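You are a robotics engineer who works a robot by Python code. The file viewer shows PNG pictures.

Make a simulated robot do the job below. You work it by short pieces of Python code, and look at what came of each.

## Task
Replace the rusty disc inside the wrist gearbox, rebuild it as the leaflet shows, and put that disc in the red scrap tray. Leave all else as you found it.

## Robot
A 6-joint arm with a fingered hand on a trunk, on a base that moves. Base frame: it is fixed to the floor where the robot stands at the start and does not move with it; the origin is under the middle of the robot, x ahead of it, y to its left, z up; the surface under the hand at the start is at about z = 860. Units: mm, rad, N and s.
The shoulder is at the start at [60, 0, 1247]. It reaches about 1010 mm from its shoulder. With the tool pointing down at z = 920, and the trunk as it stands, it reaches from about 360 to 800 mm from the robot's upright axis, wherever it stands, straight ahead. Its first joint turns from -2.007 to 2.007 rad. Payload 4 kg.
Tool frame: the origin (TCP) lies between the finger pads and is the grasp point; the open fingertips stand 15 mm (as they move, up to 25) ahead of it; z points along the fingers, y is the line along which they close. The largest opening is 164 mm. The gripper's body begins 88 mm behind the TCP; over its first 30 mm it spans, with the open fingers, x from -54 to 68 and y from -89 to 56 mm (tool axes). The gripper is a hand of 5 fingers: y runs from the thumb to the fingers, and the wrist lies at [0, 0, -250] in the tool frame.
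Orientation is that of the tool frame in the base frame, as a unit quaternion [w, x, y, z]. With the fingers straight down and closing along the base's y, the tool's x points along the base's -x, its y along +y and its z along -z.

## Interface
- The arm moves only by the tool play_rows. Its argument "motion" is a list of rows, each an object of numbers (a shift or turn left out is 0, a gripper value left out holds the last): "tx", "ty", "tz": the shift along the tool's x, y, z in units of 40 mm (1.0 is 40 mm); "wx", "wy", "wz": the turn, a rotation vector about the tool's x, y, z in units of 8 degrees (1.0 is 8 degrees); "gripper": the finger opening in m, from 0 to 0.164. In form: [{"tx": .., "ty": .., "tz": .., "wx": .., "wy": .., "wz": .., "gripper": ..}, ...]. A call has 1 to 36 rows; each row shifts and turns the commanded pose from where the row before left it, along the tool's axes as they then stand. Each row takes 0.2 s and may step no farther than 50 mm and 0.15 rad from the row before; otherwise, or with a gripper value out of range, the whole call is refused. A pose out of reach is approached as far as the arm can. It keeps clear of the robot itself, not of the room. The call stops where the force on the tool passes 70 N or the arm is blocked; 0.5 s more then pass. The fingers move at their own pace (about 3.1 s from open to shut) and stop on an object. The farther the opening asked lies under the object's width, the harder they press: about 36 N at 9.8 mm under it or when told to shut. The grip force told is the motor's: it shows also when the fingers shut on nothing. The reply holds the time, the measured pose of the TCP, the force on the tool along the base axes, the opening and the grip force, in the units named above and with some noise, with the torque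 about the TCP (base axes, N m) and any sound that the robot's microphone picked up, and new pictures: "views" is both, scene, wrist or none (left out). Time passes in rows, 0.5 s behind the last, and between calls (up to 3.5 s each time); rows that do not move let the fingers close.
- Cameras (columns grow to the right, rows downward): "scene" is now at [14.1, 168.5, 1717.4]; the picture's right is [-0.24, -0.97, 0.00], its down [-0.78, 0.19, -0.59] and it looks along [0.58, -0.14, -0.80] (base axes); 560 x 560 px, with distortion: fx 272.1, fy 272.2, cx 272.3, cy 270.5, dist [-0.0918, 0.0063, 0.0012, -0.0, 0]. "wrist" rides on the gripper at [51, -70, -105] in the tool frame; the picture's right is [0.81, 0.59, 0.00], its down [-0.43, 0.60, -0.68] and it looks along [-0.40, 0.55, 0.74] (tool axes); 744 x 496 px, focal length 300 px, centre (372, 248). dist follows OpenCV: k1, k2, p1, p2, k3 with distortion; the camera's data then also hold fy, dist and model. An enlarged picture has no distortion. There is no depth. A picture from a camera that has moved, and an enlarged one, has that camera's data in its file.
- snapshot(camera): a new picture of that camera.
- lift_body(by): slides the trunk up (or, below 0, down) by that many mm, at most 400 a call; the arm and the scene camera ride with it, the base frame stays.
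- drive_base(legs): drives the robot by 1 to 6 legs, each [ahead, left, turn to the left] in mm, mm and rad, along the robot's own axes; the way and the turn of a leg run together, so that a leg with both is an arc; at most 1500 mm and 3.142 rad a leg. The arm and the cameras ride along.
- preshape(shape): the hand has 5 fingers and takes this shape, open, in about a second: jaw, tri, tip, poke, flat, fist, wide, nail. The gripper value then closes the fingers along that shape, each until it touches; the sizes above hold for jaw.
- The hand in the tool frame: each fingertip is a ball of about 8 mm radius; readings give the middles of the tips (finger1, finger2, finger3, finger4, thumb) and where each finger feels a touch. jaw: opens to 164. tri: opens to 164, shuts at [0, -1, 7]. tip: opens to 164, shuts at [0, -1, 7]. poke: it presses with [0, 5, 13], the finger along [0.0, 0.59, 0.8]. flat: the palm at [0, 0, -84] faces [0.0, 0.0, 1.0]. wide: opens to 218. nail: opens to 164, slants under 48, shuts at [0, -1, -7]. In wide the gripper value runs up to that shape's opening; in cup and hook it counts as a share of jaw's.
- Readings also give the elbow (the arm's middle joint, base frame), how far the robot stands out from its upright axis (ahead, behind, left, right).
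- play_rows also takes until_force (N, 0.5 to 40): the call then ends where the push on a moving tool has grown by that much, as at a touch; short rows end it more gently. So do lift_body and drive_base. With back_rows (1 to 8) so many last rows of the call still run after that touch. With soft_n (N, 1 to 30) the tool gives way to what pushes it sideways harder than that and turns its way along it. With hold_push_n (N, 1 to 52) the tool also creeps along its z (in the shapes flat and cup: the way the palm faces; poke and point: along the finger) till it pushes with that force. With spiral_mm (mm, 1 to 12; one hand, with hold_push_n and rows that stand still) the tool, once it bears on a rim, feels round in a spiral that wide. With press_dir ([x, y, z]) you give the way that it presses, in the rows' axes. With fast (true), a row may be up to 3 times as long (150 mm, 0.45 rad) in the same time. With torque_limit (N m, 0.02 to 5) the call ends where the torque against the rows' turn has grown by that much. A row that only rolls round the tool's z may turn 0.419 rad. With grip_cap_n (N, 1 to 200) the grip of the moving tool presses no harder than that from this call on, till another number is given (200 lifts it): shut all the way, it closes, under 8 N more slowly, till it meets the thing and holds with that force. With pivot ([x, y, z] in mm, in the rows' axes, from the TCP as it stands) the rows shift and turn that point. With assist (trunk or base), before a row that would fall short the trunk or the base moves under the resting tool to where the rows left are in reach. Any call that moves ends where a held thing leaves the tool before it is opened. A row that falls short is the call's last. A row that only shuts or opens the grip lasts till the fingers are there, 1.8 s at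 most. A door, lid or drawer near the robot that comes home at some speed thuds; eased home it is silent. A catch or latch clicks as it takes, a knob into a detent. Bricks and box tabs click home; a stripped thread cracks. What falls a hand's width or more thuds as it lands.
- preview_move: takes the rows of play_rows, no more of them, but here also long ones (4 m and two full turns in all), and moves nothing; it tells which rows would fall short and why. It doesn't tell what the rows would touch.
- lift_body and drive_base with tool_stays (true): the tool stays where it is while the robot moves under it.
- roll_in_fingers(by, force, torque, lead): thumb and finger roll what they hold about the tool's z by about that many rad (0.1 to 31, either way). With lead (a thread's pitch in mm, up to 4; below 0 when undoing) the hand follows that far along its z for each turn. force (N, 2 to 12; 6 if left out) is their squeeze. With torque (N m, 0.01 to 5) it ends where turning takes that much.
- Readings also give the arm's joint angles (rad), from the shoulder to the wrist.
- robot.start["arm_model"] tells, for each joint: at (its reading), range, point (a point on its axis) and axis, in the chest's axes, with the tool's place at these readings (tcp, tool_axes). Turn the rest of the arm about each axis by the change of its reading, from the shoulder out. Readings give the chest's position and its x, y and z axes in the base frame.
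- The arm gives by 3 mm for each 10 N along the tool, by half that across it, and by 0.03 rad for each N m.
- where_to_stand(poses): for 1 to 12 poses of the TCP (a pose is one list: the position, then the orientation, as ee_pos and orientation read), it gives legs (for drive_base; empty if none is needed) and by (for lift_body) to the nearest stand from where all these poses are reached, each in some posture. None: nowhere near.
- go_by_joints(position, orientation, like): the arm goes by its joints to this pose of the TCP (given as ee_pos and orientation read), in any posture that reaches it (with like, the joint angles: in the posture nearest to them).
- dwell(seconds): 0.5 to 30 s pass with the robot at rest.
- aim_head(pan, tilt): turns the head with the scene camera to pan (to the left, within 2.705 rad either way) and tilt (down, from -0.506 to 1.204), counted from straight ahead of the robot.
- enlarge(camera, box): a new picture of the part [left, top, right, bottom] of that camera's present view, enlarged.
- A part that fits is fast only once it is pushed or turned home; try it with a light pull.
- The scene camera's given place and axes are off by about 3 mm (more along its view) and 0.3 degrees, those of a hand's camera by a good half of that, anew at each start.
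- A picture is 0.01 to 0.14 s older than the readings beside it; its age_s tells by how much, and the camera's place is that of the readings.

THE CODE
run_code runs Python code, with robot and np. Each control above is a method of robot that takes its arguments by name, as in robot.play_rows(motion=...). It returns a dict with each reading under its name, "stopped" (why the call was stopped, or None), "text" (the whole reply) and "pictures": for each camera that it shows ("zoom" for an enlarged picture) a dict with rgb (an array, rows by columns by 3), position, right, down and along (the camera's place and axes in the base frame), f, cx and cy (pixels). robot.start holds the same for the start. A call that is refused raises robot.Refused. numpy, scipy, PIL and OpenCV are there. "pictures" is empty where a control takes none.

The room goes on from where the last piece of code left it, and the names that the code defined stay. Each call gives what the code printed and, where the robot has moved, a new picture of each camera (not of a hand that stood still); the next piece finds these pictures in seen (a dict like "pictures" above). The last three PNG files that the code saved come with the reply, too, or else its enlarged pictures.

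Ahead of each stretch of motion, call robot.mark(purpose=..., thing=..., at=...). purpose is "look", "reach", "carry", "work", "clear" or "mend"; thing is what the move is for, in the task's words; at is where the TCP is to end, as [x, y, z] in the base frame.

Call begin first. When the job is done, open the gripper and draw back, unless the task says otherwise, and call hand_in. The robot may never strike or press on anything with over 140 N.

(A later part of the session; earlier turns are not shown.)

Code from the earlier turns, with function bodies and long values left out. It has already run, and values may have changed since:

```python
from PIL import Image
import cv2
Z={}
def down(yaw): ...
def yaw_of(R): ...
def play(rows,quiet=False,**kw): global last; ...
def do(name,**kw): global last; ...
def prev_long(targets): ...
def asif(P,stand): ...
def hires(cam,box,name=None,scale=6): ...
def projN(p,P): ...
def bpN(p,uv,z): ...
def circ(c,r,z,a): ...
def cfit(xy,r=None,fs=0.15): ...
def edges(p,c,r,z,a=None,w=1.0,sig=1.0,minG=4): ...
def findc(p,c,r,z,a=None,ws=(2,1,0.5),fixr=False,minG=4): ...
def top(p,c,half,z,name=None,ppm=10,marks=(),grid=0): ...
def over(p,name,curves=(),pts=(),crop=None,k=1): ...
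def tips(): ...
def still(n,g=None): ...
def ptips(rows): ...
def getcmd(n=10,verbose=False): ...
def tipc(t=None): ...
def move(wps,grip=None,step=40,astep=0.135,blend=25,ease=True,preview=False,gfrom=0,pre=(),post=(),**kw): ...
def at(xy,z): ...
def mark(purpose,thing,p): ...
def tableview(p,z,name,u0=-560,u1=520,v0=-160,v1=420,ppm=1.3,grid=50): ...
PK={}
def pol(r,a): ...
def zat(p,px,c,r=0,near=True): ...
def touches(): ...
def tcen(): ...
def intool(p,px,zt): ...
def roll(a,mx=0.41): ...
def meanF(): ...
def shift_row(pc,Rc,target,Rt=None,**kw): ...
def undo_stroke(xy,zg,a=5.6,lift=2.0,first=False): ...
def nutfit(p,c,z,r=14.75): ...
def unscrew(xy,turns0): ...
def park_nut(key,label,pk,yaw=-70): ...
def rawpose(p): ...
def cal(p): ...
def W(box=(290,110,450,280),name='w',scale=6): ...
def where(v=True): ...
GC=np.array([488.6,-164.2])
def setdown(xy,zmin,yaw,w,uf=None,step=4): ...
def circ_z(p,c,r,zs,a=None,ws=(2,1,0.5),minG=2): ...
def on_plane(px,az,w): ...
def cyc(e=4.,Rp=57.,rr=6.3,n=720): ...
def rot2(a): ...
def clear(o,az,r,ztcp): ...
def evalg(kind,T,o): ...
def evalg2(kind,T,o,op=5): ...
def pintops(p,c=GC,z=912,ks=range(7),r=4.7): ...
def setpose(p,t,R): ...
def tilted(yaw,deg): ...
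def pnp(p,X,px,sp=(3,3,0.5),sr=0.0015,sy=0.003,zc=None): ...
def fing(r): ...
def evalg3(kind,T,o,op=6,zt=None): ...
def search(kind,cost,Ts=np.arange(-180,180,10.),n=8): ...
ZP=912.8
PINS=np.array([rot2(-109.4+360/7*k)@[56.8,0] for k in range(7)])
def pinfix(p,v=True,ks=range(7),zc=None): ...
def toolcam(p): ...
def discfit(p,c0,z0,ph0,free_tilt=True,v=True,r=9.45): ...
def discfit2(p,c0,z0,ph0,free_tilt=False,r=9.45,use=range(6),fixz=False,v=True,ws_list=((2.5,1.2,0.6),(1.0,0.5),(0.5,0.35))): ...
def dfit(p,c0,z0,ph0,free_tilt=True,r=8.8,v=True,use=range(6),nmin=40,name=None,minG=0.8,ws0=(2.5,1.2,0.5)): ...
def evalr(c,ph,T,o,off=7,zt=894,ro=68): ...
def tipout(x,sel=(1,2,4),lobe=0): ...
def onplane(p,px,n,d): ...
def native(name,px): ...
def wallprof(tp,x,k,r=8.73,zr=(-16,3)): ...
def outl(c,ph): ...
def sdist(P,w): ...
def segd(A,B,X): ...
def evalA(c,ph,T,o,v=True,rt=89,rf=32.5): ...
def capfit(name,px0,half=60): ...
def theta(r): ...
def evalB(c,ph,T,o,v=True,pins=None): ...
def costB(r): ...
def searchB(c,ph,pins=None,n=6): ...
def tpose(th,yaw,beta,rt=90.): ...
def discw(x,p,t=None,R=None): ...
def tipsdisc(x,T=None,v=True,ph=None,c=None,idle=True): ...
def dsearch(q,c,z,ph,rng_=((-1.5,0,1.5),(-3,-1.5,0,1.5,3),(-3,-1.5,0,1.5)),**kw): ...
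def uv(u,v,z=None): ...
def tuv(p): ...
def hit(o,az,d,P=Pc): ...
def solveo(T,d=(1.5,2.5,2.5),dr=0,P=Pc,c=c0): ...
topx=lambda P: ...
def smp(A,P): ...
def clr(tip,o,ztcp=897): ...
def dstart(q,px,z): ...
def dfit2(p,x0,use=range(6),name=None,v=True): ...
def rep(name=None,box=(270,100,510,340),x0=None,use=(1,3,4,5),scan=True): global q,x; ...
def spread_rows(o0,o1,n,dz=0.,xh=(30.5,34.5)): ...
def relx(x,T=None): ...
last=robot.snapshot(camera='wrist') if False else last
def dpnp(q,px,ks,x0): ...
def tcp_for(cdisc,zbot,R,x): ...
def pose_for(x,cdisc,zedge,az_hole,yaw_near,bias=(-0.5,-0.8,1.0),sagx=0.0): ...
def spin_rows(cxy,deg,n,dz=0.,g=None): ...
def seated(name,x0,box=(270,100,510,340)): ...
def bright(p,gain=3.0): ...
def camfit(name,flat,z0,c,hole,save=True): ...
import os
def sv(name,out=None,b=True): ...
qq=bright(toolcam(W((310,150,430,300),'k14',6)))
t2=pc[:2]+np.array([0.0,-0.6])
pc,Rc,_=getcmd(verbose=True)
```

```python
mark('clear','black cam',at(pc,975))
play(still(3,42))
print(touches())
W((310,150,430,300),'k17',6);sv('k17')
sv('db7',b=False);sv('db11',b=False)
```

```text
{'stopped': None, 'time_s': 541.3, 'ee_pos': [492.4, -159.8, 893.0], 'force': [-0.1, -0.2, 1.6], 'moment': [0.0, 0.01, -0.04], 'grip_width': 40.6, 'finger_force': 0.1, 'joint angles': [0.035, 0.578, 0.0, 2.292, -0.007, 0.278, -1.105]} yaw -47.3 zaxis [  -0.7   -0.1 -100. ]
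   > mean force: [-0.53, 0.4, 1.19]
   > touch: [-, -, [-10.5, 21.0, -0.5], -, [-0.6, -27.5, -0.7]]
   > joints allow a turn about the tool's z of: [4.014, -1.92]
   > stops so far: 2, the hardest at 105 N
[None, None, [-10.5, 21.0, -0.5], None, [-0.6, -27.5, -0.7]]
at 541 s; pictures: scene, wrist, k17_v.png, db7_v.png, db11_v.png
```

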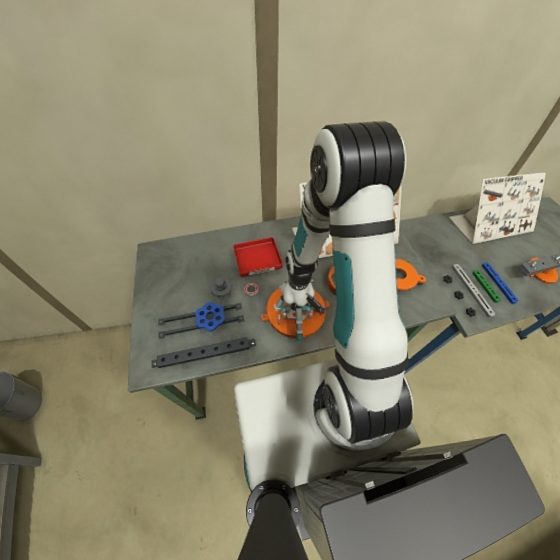

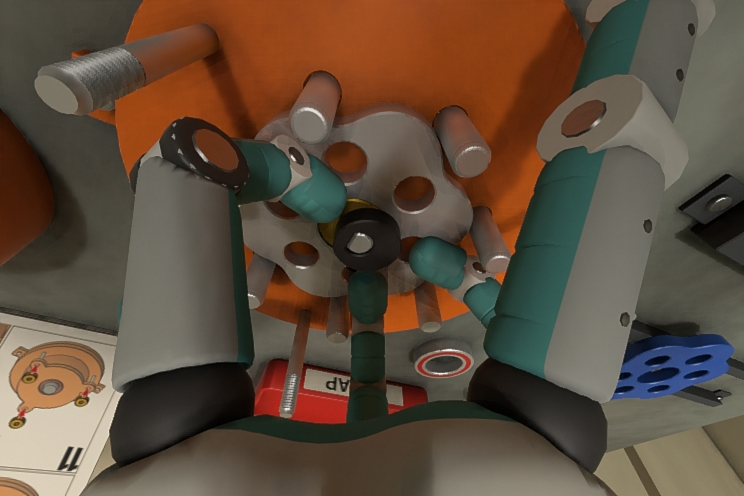

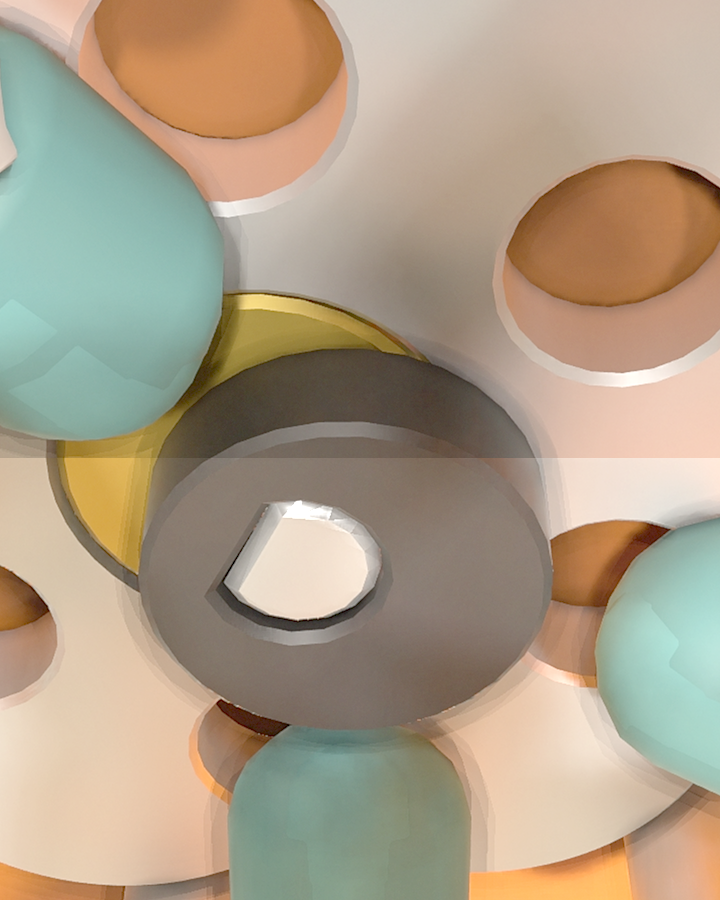

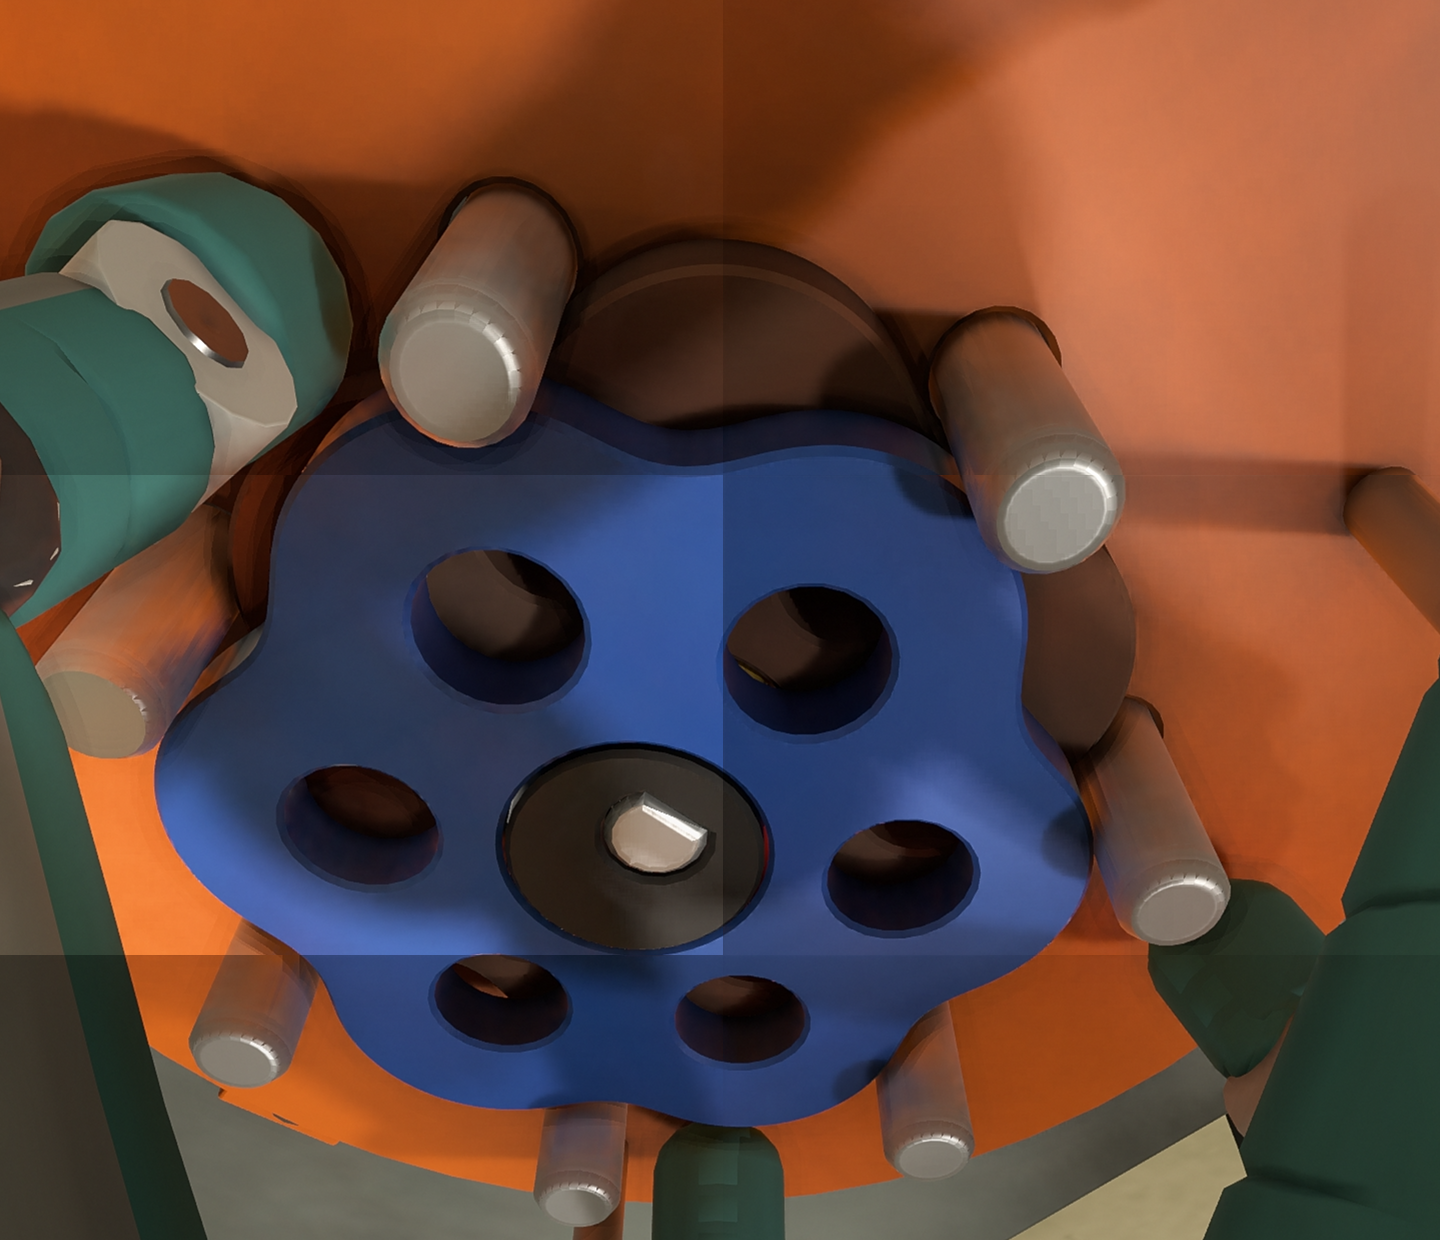

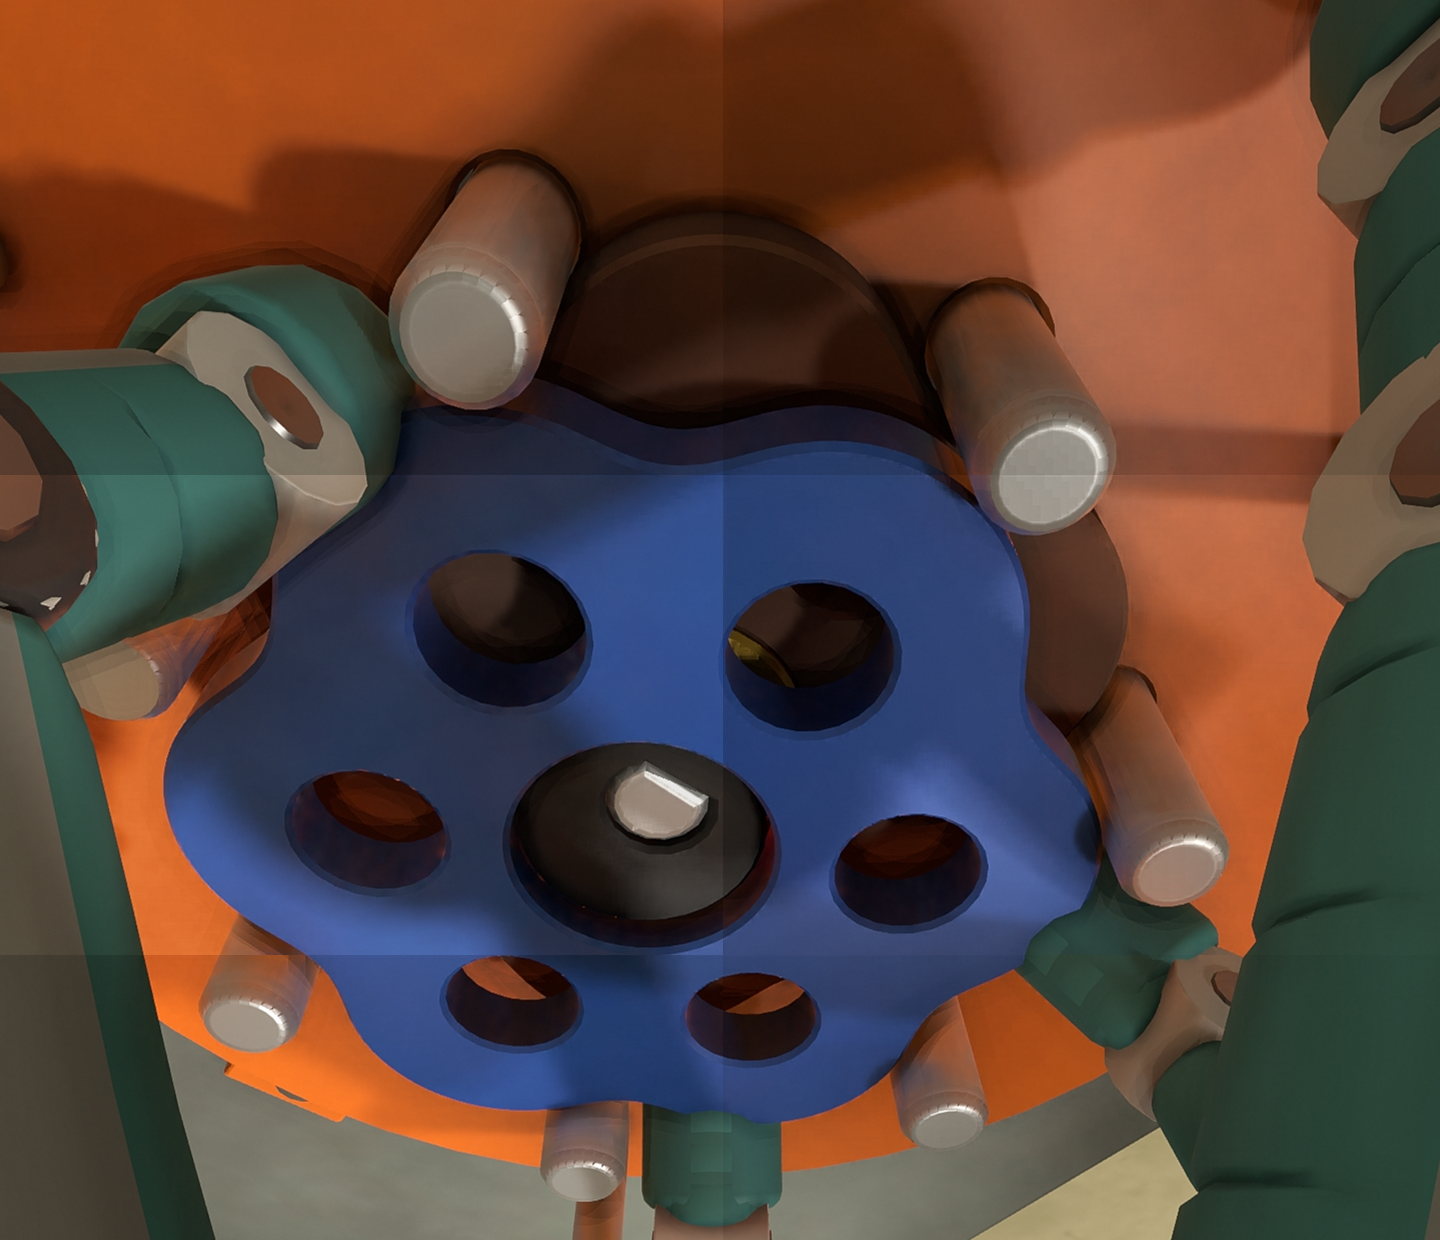

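```python
pc,Rc,_=getcmd()
move([(at(pc,905),Rc),(at(pc,980),Rc)],step=25,blend=0)
W((250,60,500,330),'k18',4)
do('preshape',shape='tri')
pb,yb=PK['blue']
mark('reach','blue disc',pb)
move([(at(pb,985),down(70)),(at(pb,915),down(yb))],grip=122,step=35,blend=40,preview=True)
```

```text
{'stopped': None, 'time_s': 542.8, 'ee_pos': [491.4, -159.7, 981.2], 'force': [0.2, 0.3, 1.0], 'moment': [0.01, 0.03, 0.0], 'grip_width': 40.8, 'finger_force': 0.0, 'joint angles': [0.033, 0.318, 0.0, 2.335, -0.007, 0.49, -1.094]} yaw -47.8 zaxis [  -0.3   -0.3 -100. ]
   > joints allow a turn about the tool's z of: [4.014, -1.92]
   > stops so far: 2, the hardest at 105 N
{'stopped': None, 'time_s': 543.7, 'ee_pos': [491.6, -159.9, 981.1], 'force': [0.5, 0.7, -0.6], 'moment': [-0.01, -0.01, 0.0], 'grip_width': 159.1, 'finger_force': 0.0, 'joint angles': [0.033, 0.319, 0.0, 2.334, -0.005, 0.49, -1.094]} yaw -47.8 zaxis [  -0.5   -0.2 -100. ]
   > stops so far: 2, the hardest at 105 N
18 every row is in reach
fingertips at the last pose, as now bent (base frame): [[636.0, -19.0, 924.0], [540.0, 56.0, 907.0], [556.0, 159.0, 906.0], [673.0, 200.0, 925.0], [705.0, 82.0, 908.0]]
at 544 s; pictures: scene, wrist, k18.png
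```

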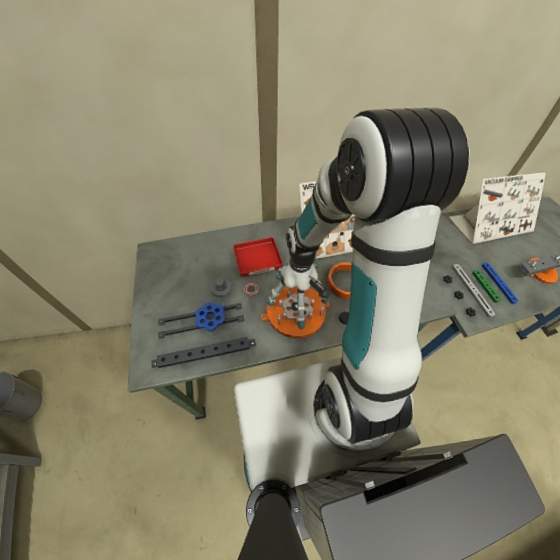

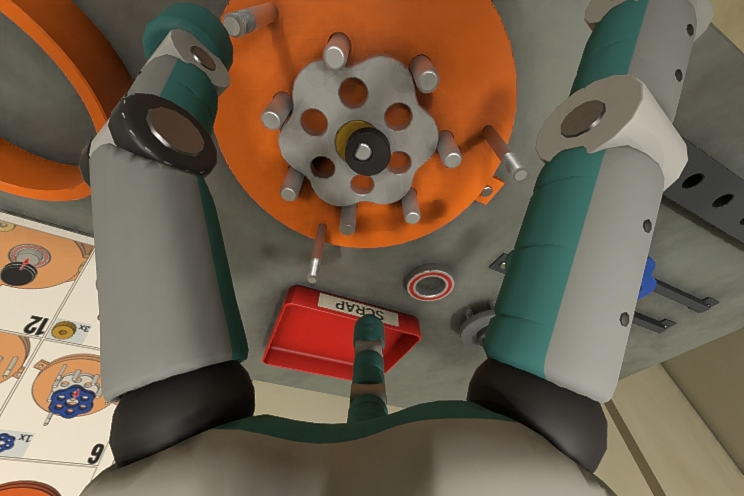

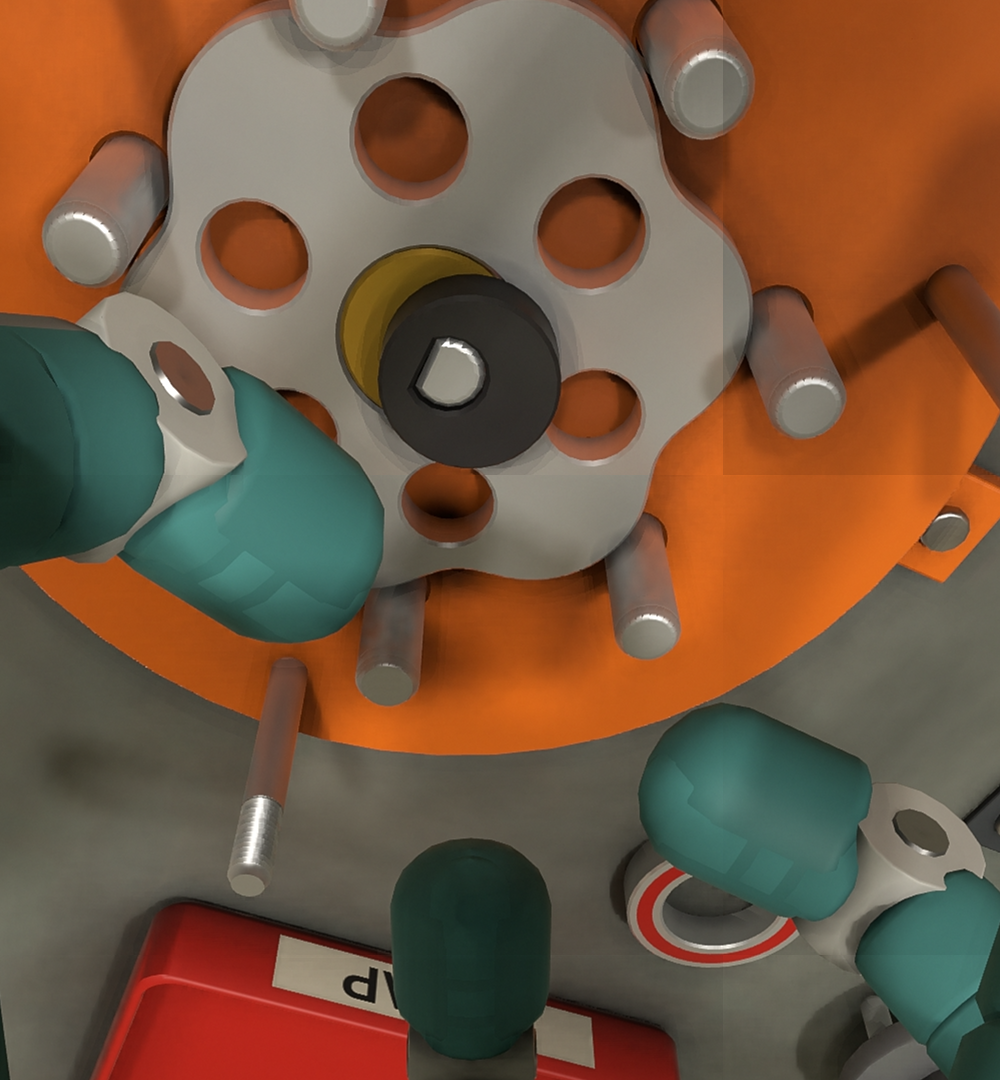

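```python
p=W((240,10,490,260),'k19',5)
pp=pinfix(p)
```

```text
pinfix n=7 rms 0.15 [ 490.54 -159.89  981.11] rel [1.94 4.31] yaw -47.78 tilt [-0.48 -0.37] moved [-0.77 -0.75  0.66]
at 544 s; pictures: k19.png
```

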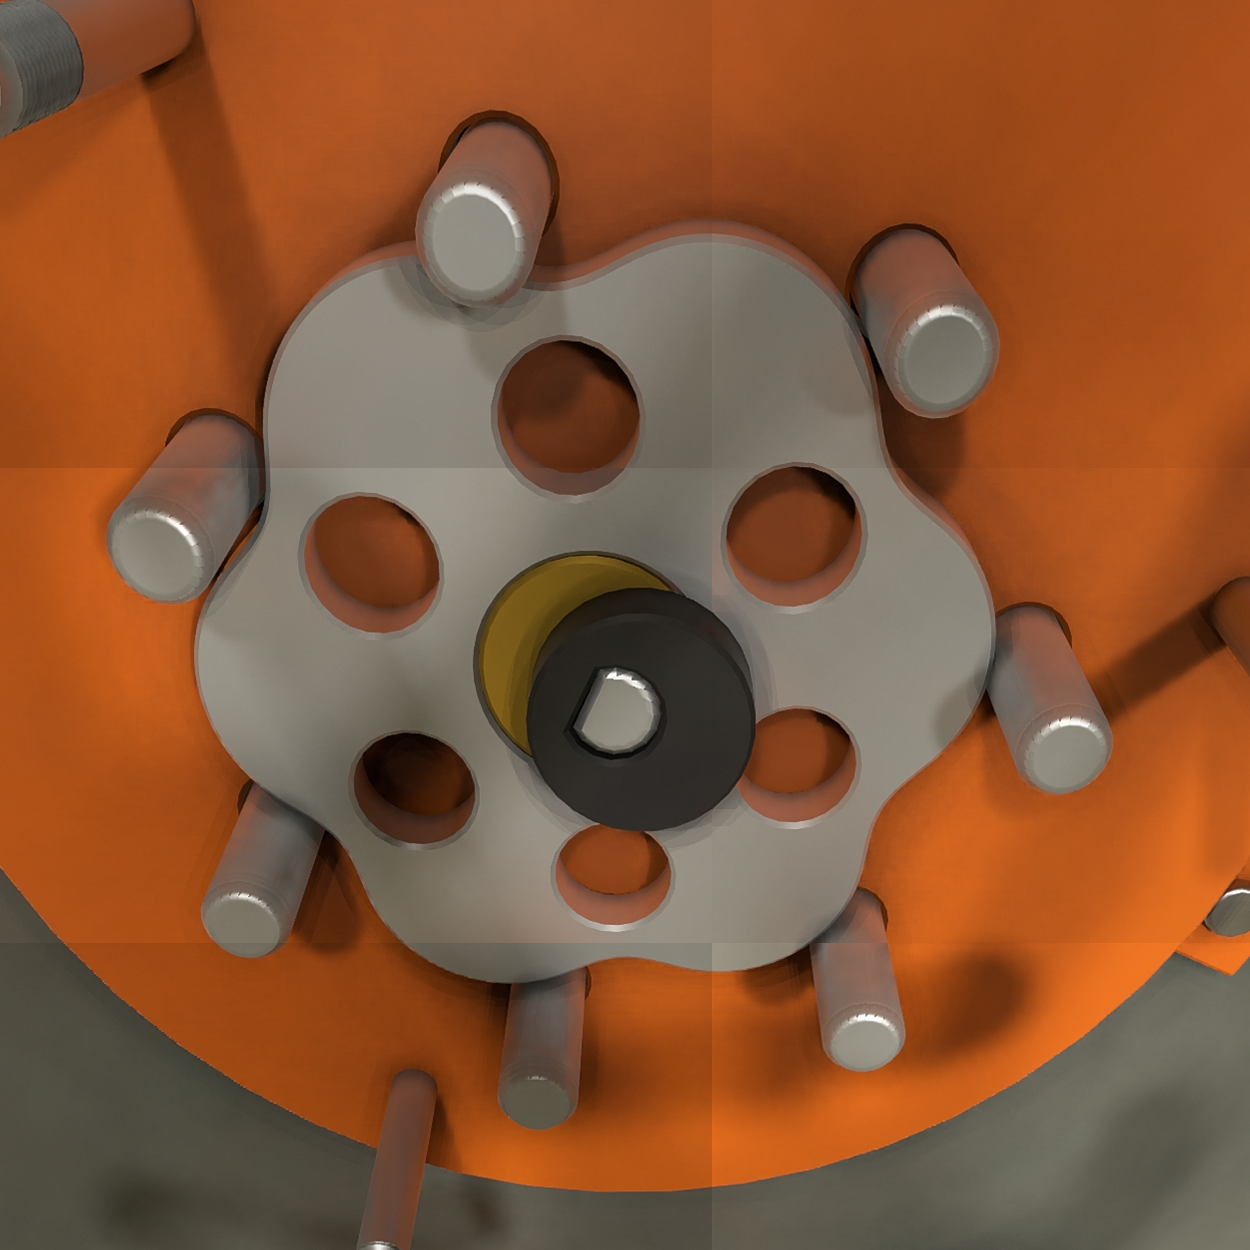

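```python
xg=dfit2(pp,[GC[0]-1.4,GC[1]-3.7,890.0,-170.35,0,0],name='k19o')
print('grey rel',xg[:2]-GC,xg[2:4])
xo,uvo,qo=findc(bright(pp),GC+[1.2,3.8],15,899.8,a=np.arange(0,360,4.),ws=(1.5,0.8,0.5),minG=0.8);print('cam',xo[:2]-GC,xo[2],qo)
for k in range(7):
    xx,uvv,qq=findc(pp,GC+PINS[k],4.7,ZP,a=np.arange(0,360,6.),ws=(0.8,0.5),minG=1.5);print(k,(xx[:2]-GC-PINS[k]).round(2),round(np.hypot(*(xx[:2]-GC)),2),qq)
move([(at(pb,985),down(70)),(at(pb,912),down(yb))],grip=122,step=35,blend=40)
qq=toolcam(W((200,60,560,370),'b4',4))
sv('b3',b=False);print(Z['b3']['f'],Z['b3']['cx'],Z['b3']['cy'])
```

```text
disc [ 487.69 -167.58  889.57 -170.11   -0.45   -0.13    8.67] [(0, 72), (1, 72), (2, 72), (3, 64), (4, 61), (5, 72)] med 0.023
grey rel [-0.91 -3.38] [ 889.57 -170.11]
cam [1.66 3.56] 15.176628194338843 (90, 90, 0.052)
0 [ 0.13 -0.27] 57.01 (53, 55, 0.113)
1 [-0.26  0.16] 56.53 (56, 56, 0.109)
2 [ 0.06 -0.09] 56.87 (49, 53, 0.135)
3 [-0.17  0.07] 56.73 (55, 57, 0.124)
4 [-0.23 -0.23] 56.6 (57, 58, 0.097)
5 [0.36 0.04] 56.51 (49, 57, 0.156)
6 [0.05 0.08] 56.72 (53, 55, 0.044)
{'stopped': None, 'time_s': 548.1, 'ee_pos': [617.3, 96.6, 910.7], 'force': [-0.3, -0.4, 0.3], 'moment': [-0.03, 0.0, 0.02], 'grip_width': 122.2, 'finger_force': 0.1, 'joint angles': [-0.585, 0.688, 0.0, 1.941, 0.0, 0.513, -2.728]} yaw 80.8 zaxis [   0.    0. -100.]
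   > joints allow a turn about the tool's z of: [5.76, -0.175]
   > stops so far: 2, the hardest at 105 N
898.8000000000001 517.0 565.0
at 548 s; pictures: scene, wrist, k19o.png, b4.png, b3_v.png
```

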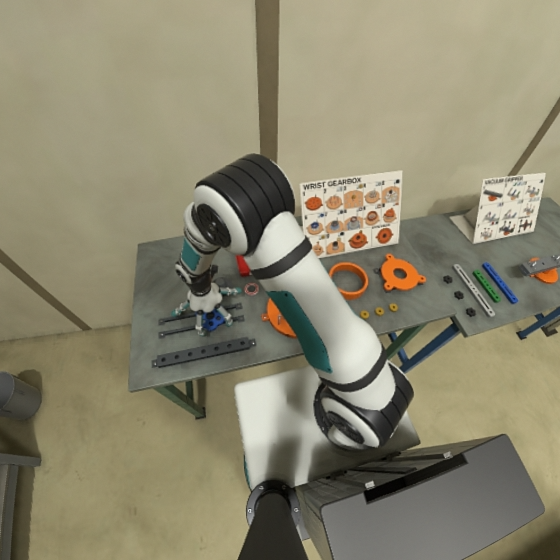

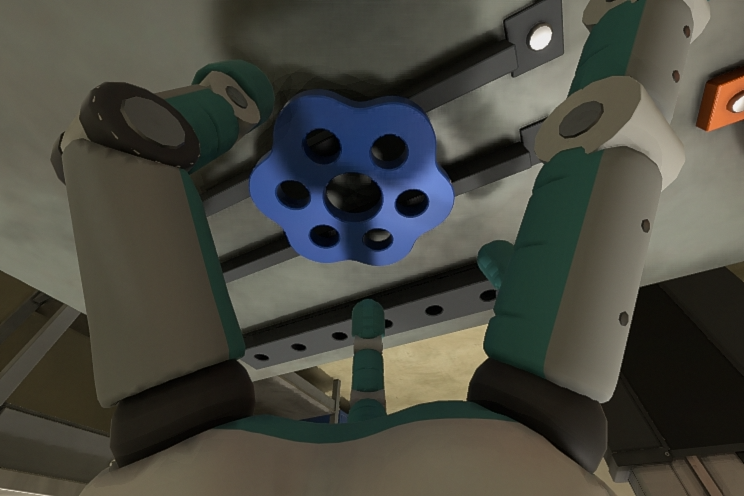

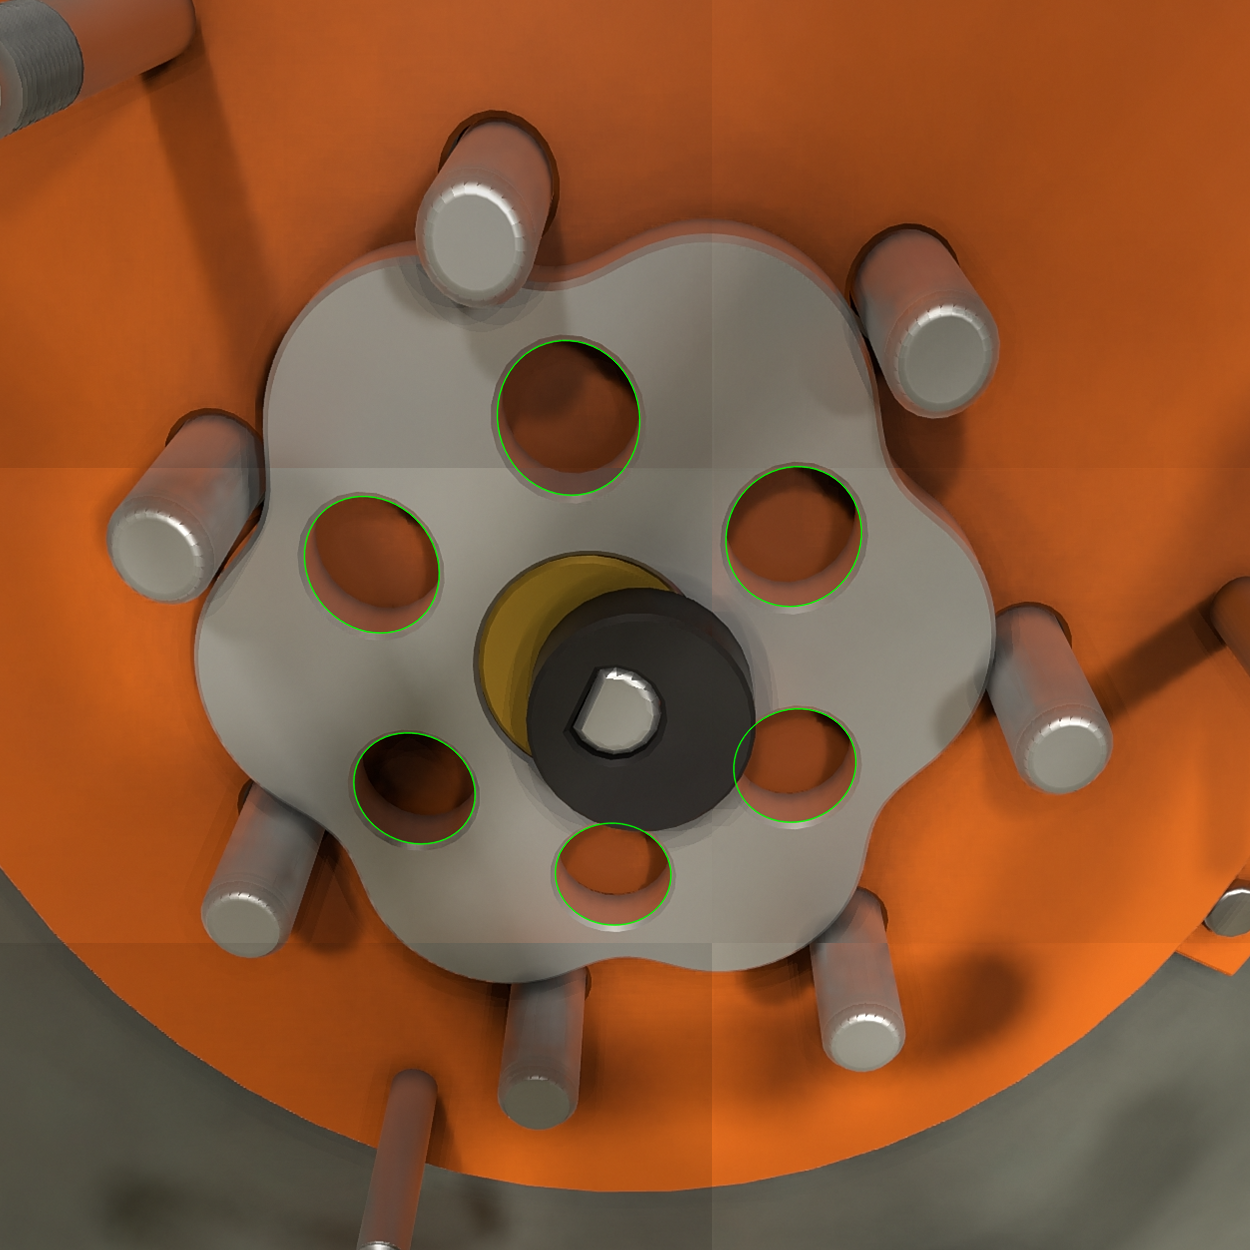

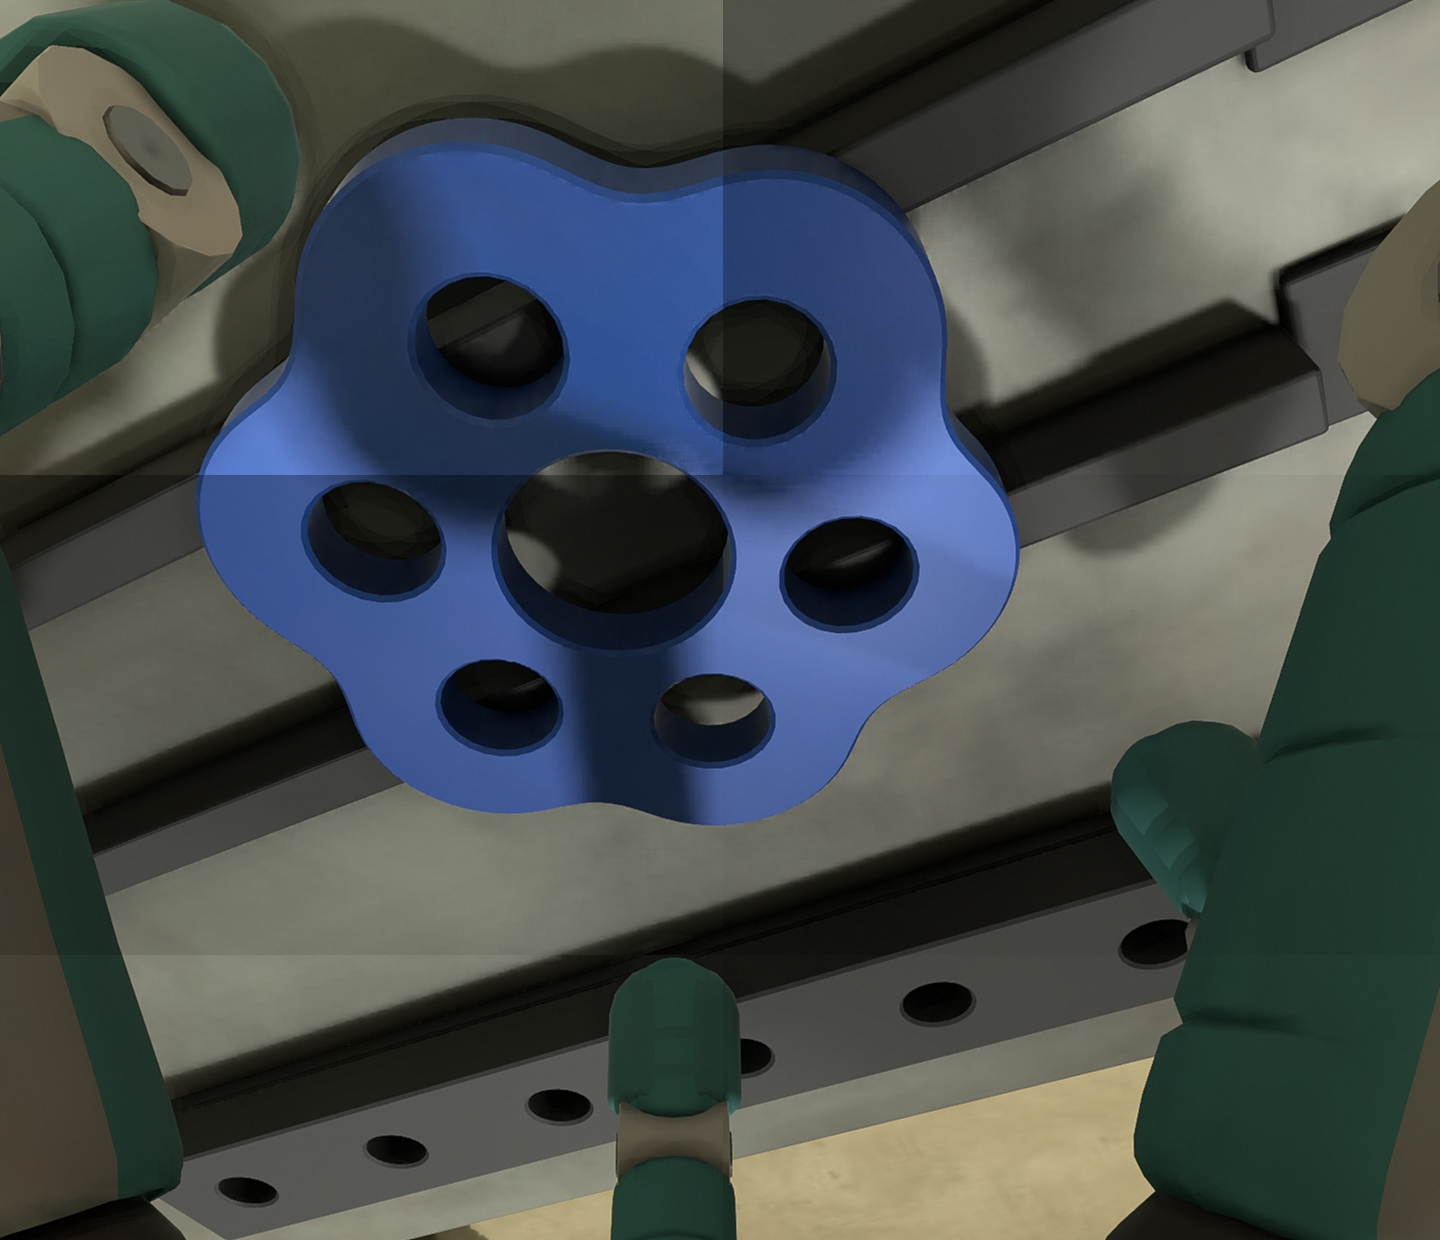

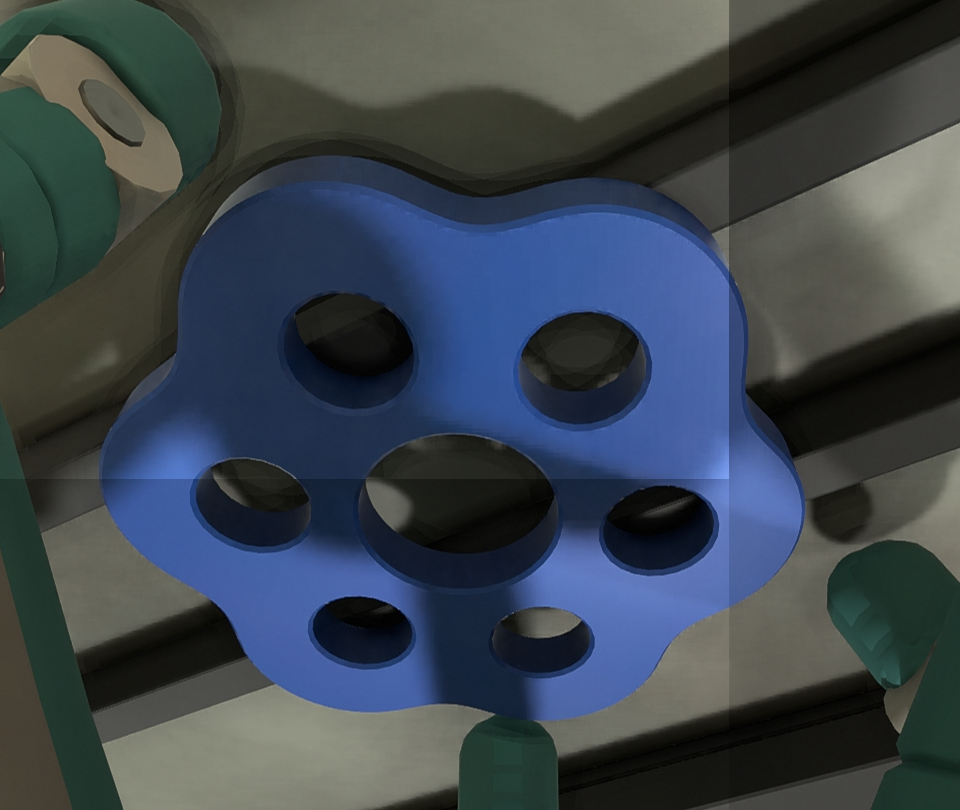

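```python
def bfit(qq,px,z,name=None,**k):
    c,z2,ph=dstart(qq,px,z)
    return dfit(qq,c,z2,ph,r=9.4,ws0=(0.9,0.5),name=name,minG=0.5,nmin=30,**k)
xb4=bfit(toolcam(Z['b4']),[(489,347),(760,370),(849,575),(714,721),(499,707),(374,541)],870,name='b4o')
xd11=bfit(toolcam(Z['db11']),[(499,630),(812,660),(908,873),(752,1019),(512,1003),(368,831)],898,name='db11o')
xd7=bfit(toolcam(Z['db7']),[(497,630),(810,662),(901,878),(742,1021),(500,1003),(360,826)],898)
xb3=bfit(toolcam(Z['b3']),[(348,352),(582,370),(659,531),(542,642),(362,632),(251,505)],898)
for n in ['db7','db11','db12']:
    try: pinfix(Z[n])
    except Exception as e: print(n,e)
sv('db12',b=False)
```

```text
disc [  6.06  -4.68 872.02  19.17  -0.2   -0.26   9.31] n [(0, 66), (1, 66), (2, 72), (3, 65), (4, 63), (5, 69)] med 0.054
disc [  6.81  -3.94 898.85  18.27  -0.32  -0.16   9.32] n [(0, 67), (1, 65), (2, 68), (3, 66), (4, 64), (5, 68)] med 0.057
disc [  7.4   -4.5  898.2   17.02   0.15  -0.33   8.66] n [(0, 72), (1, 72), (2, 72), (3, 71), (4, 72), (5, 69)] med 0.019
disc [  5.63  -3.77 899.    19.2   -0.63  -0.09   9.31] n [(0, 66), (1, 67), (2, 68), (3, 66), (4, 65), (5, 66)] med 0.060
pinfix n=7 rms 0.14 [ 482.11 -164.71  901.64] rel [-6.49 -0.51] yaw 55.35 tilt [ 0.07 -0.19] moved [ 0.6  -1.98 -0.64]
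pinfix n=5 rms 0.24 [ 482.09 -163.12  906.01] rel [-6.51  1.08] yaw 55.23 tilt [ 0.06 -0.08] moved [ 0.04 -1.8  -0.63]
pinfix n=3 rms 0.15 [ 483.16 -163.64  933.28] rel [-5.44  0.56] yaw 55.17 tilt [-0.15 -0.12] moved [ 0.67 -1.59  0.8 ]
at 548 s; pictures: b4o.png, db11o.png, db12_v.png
```

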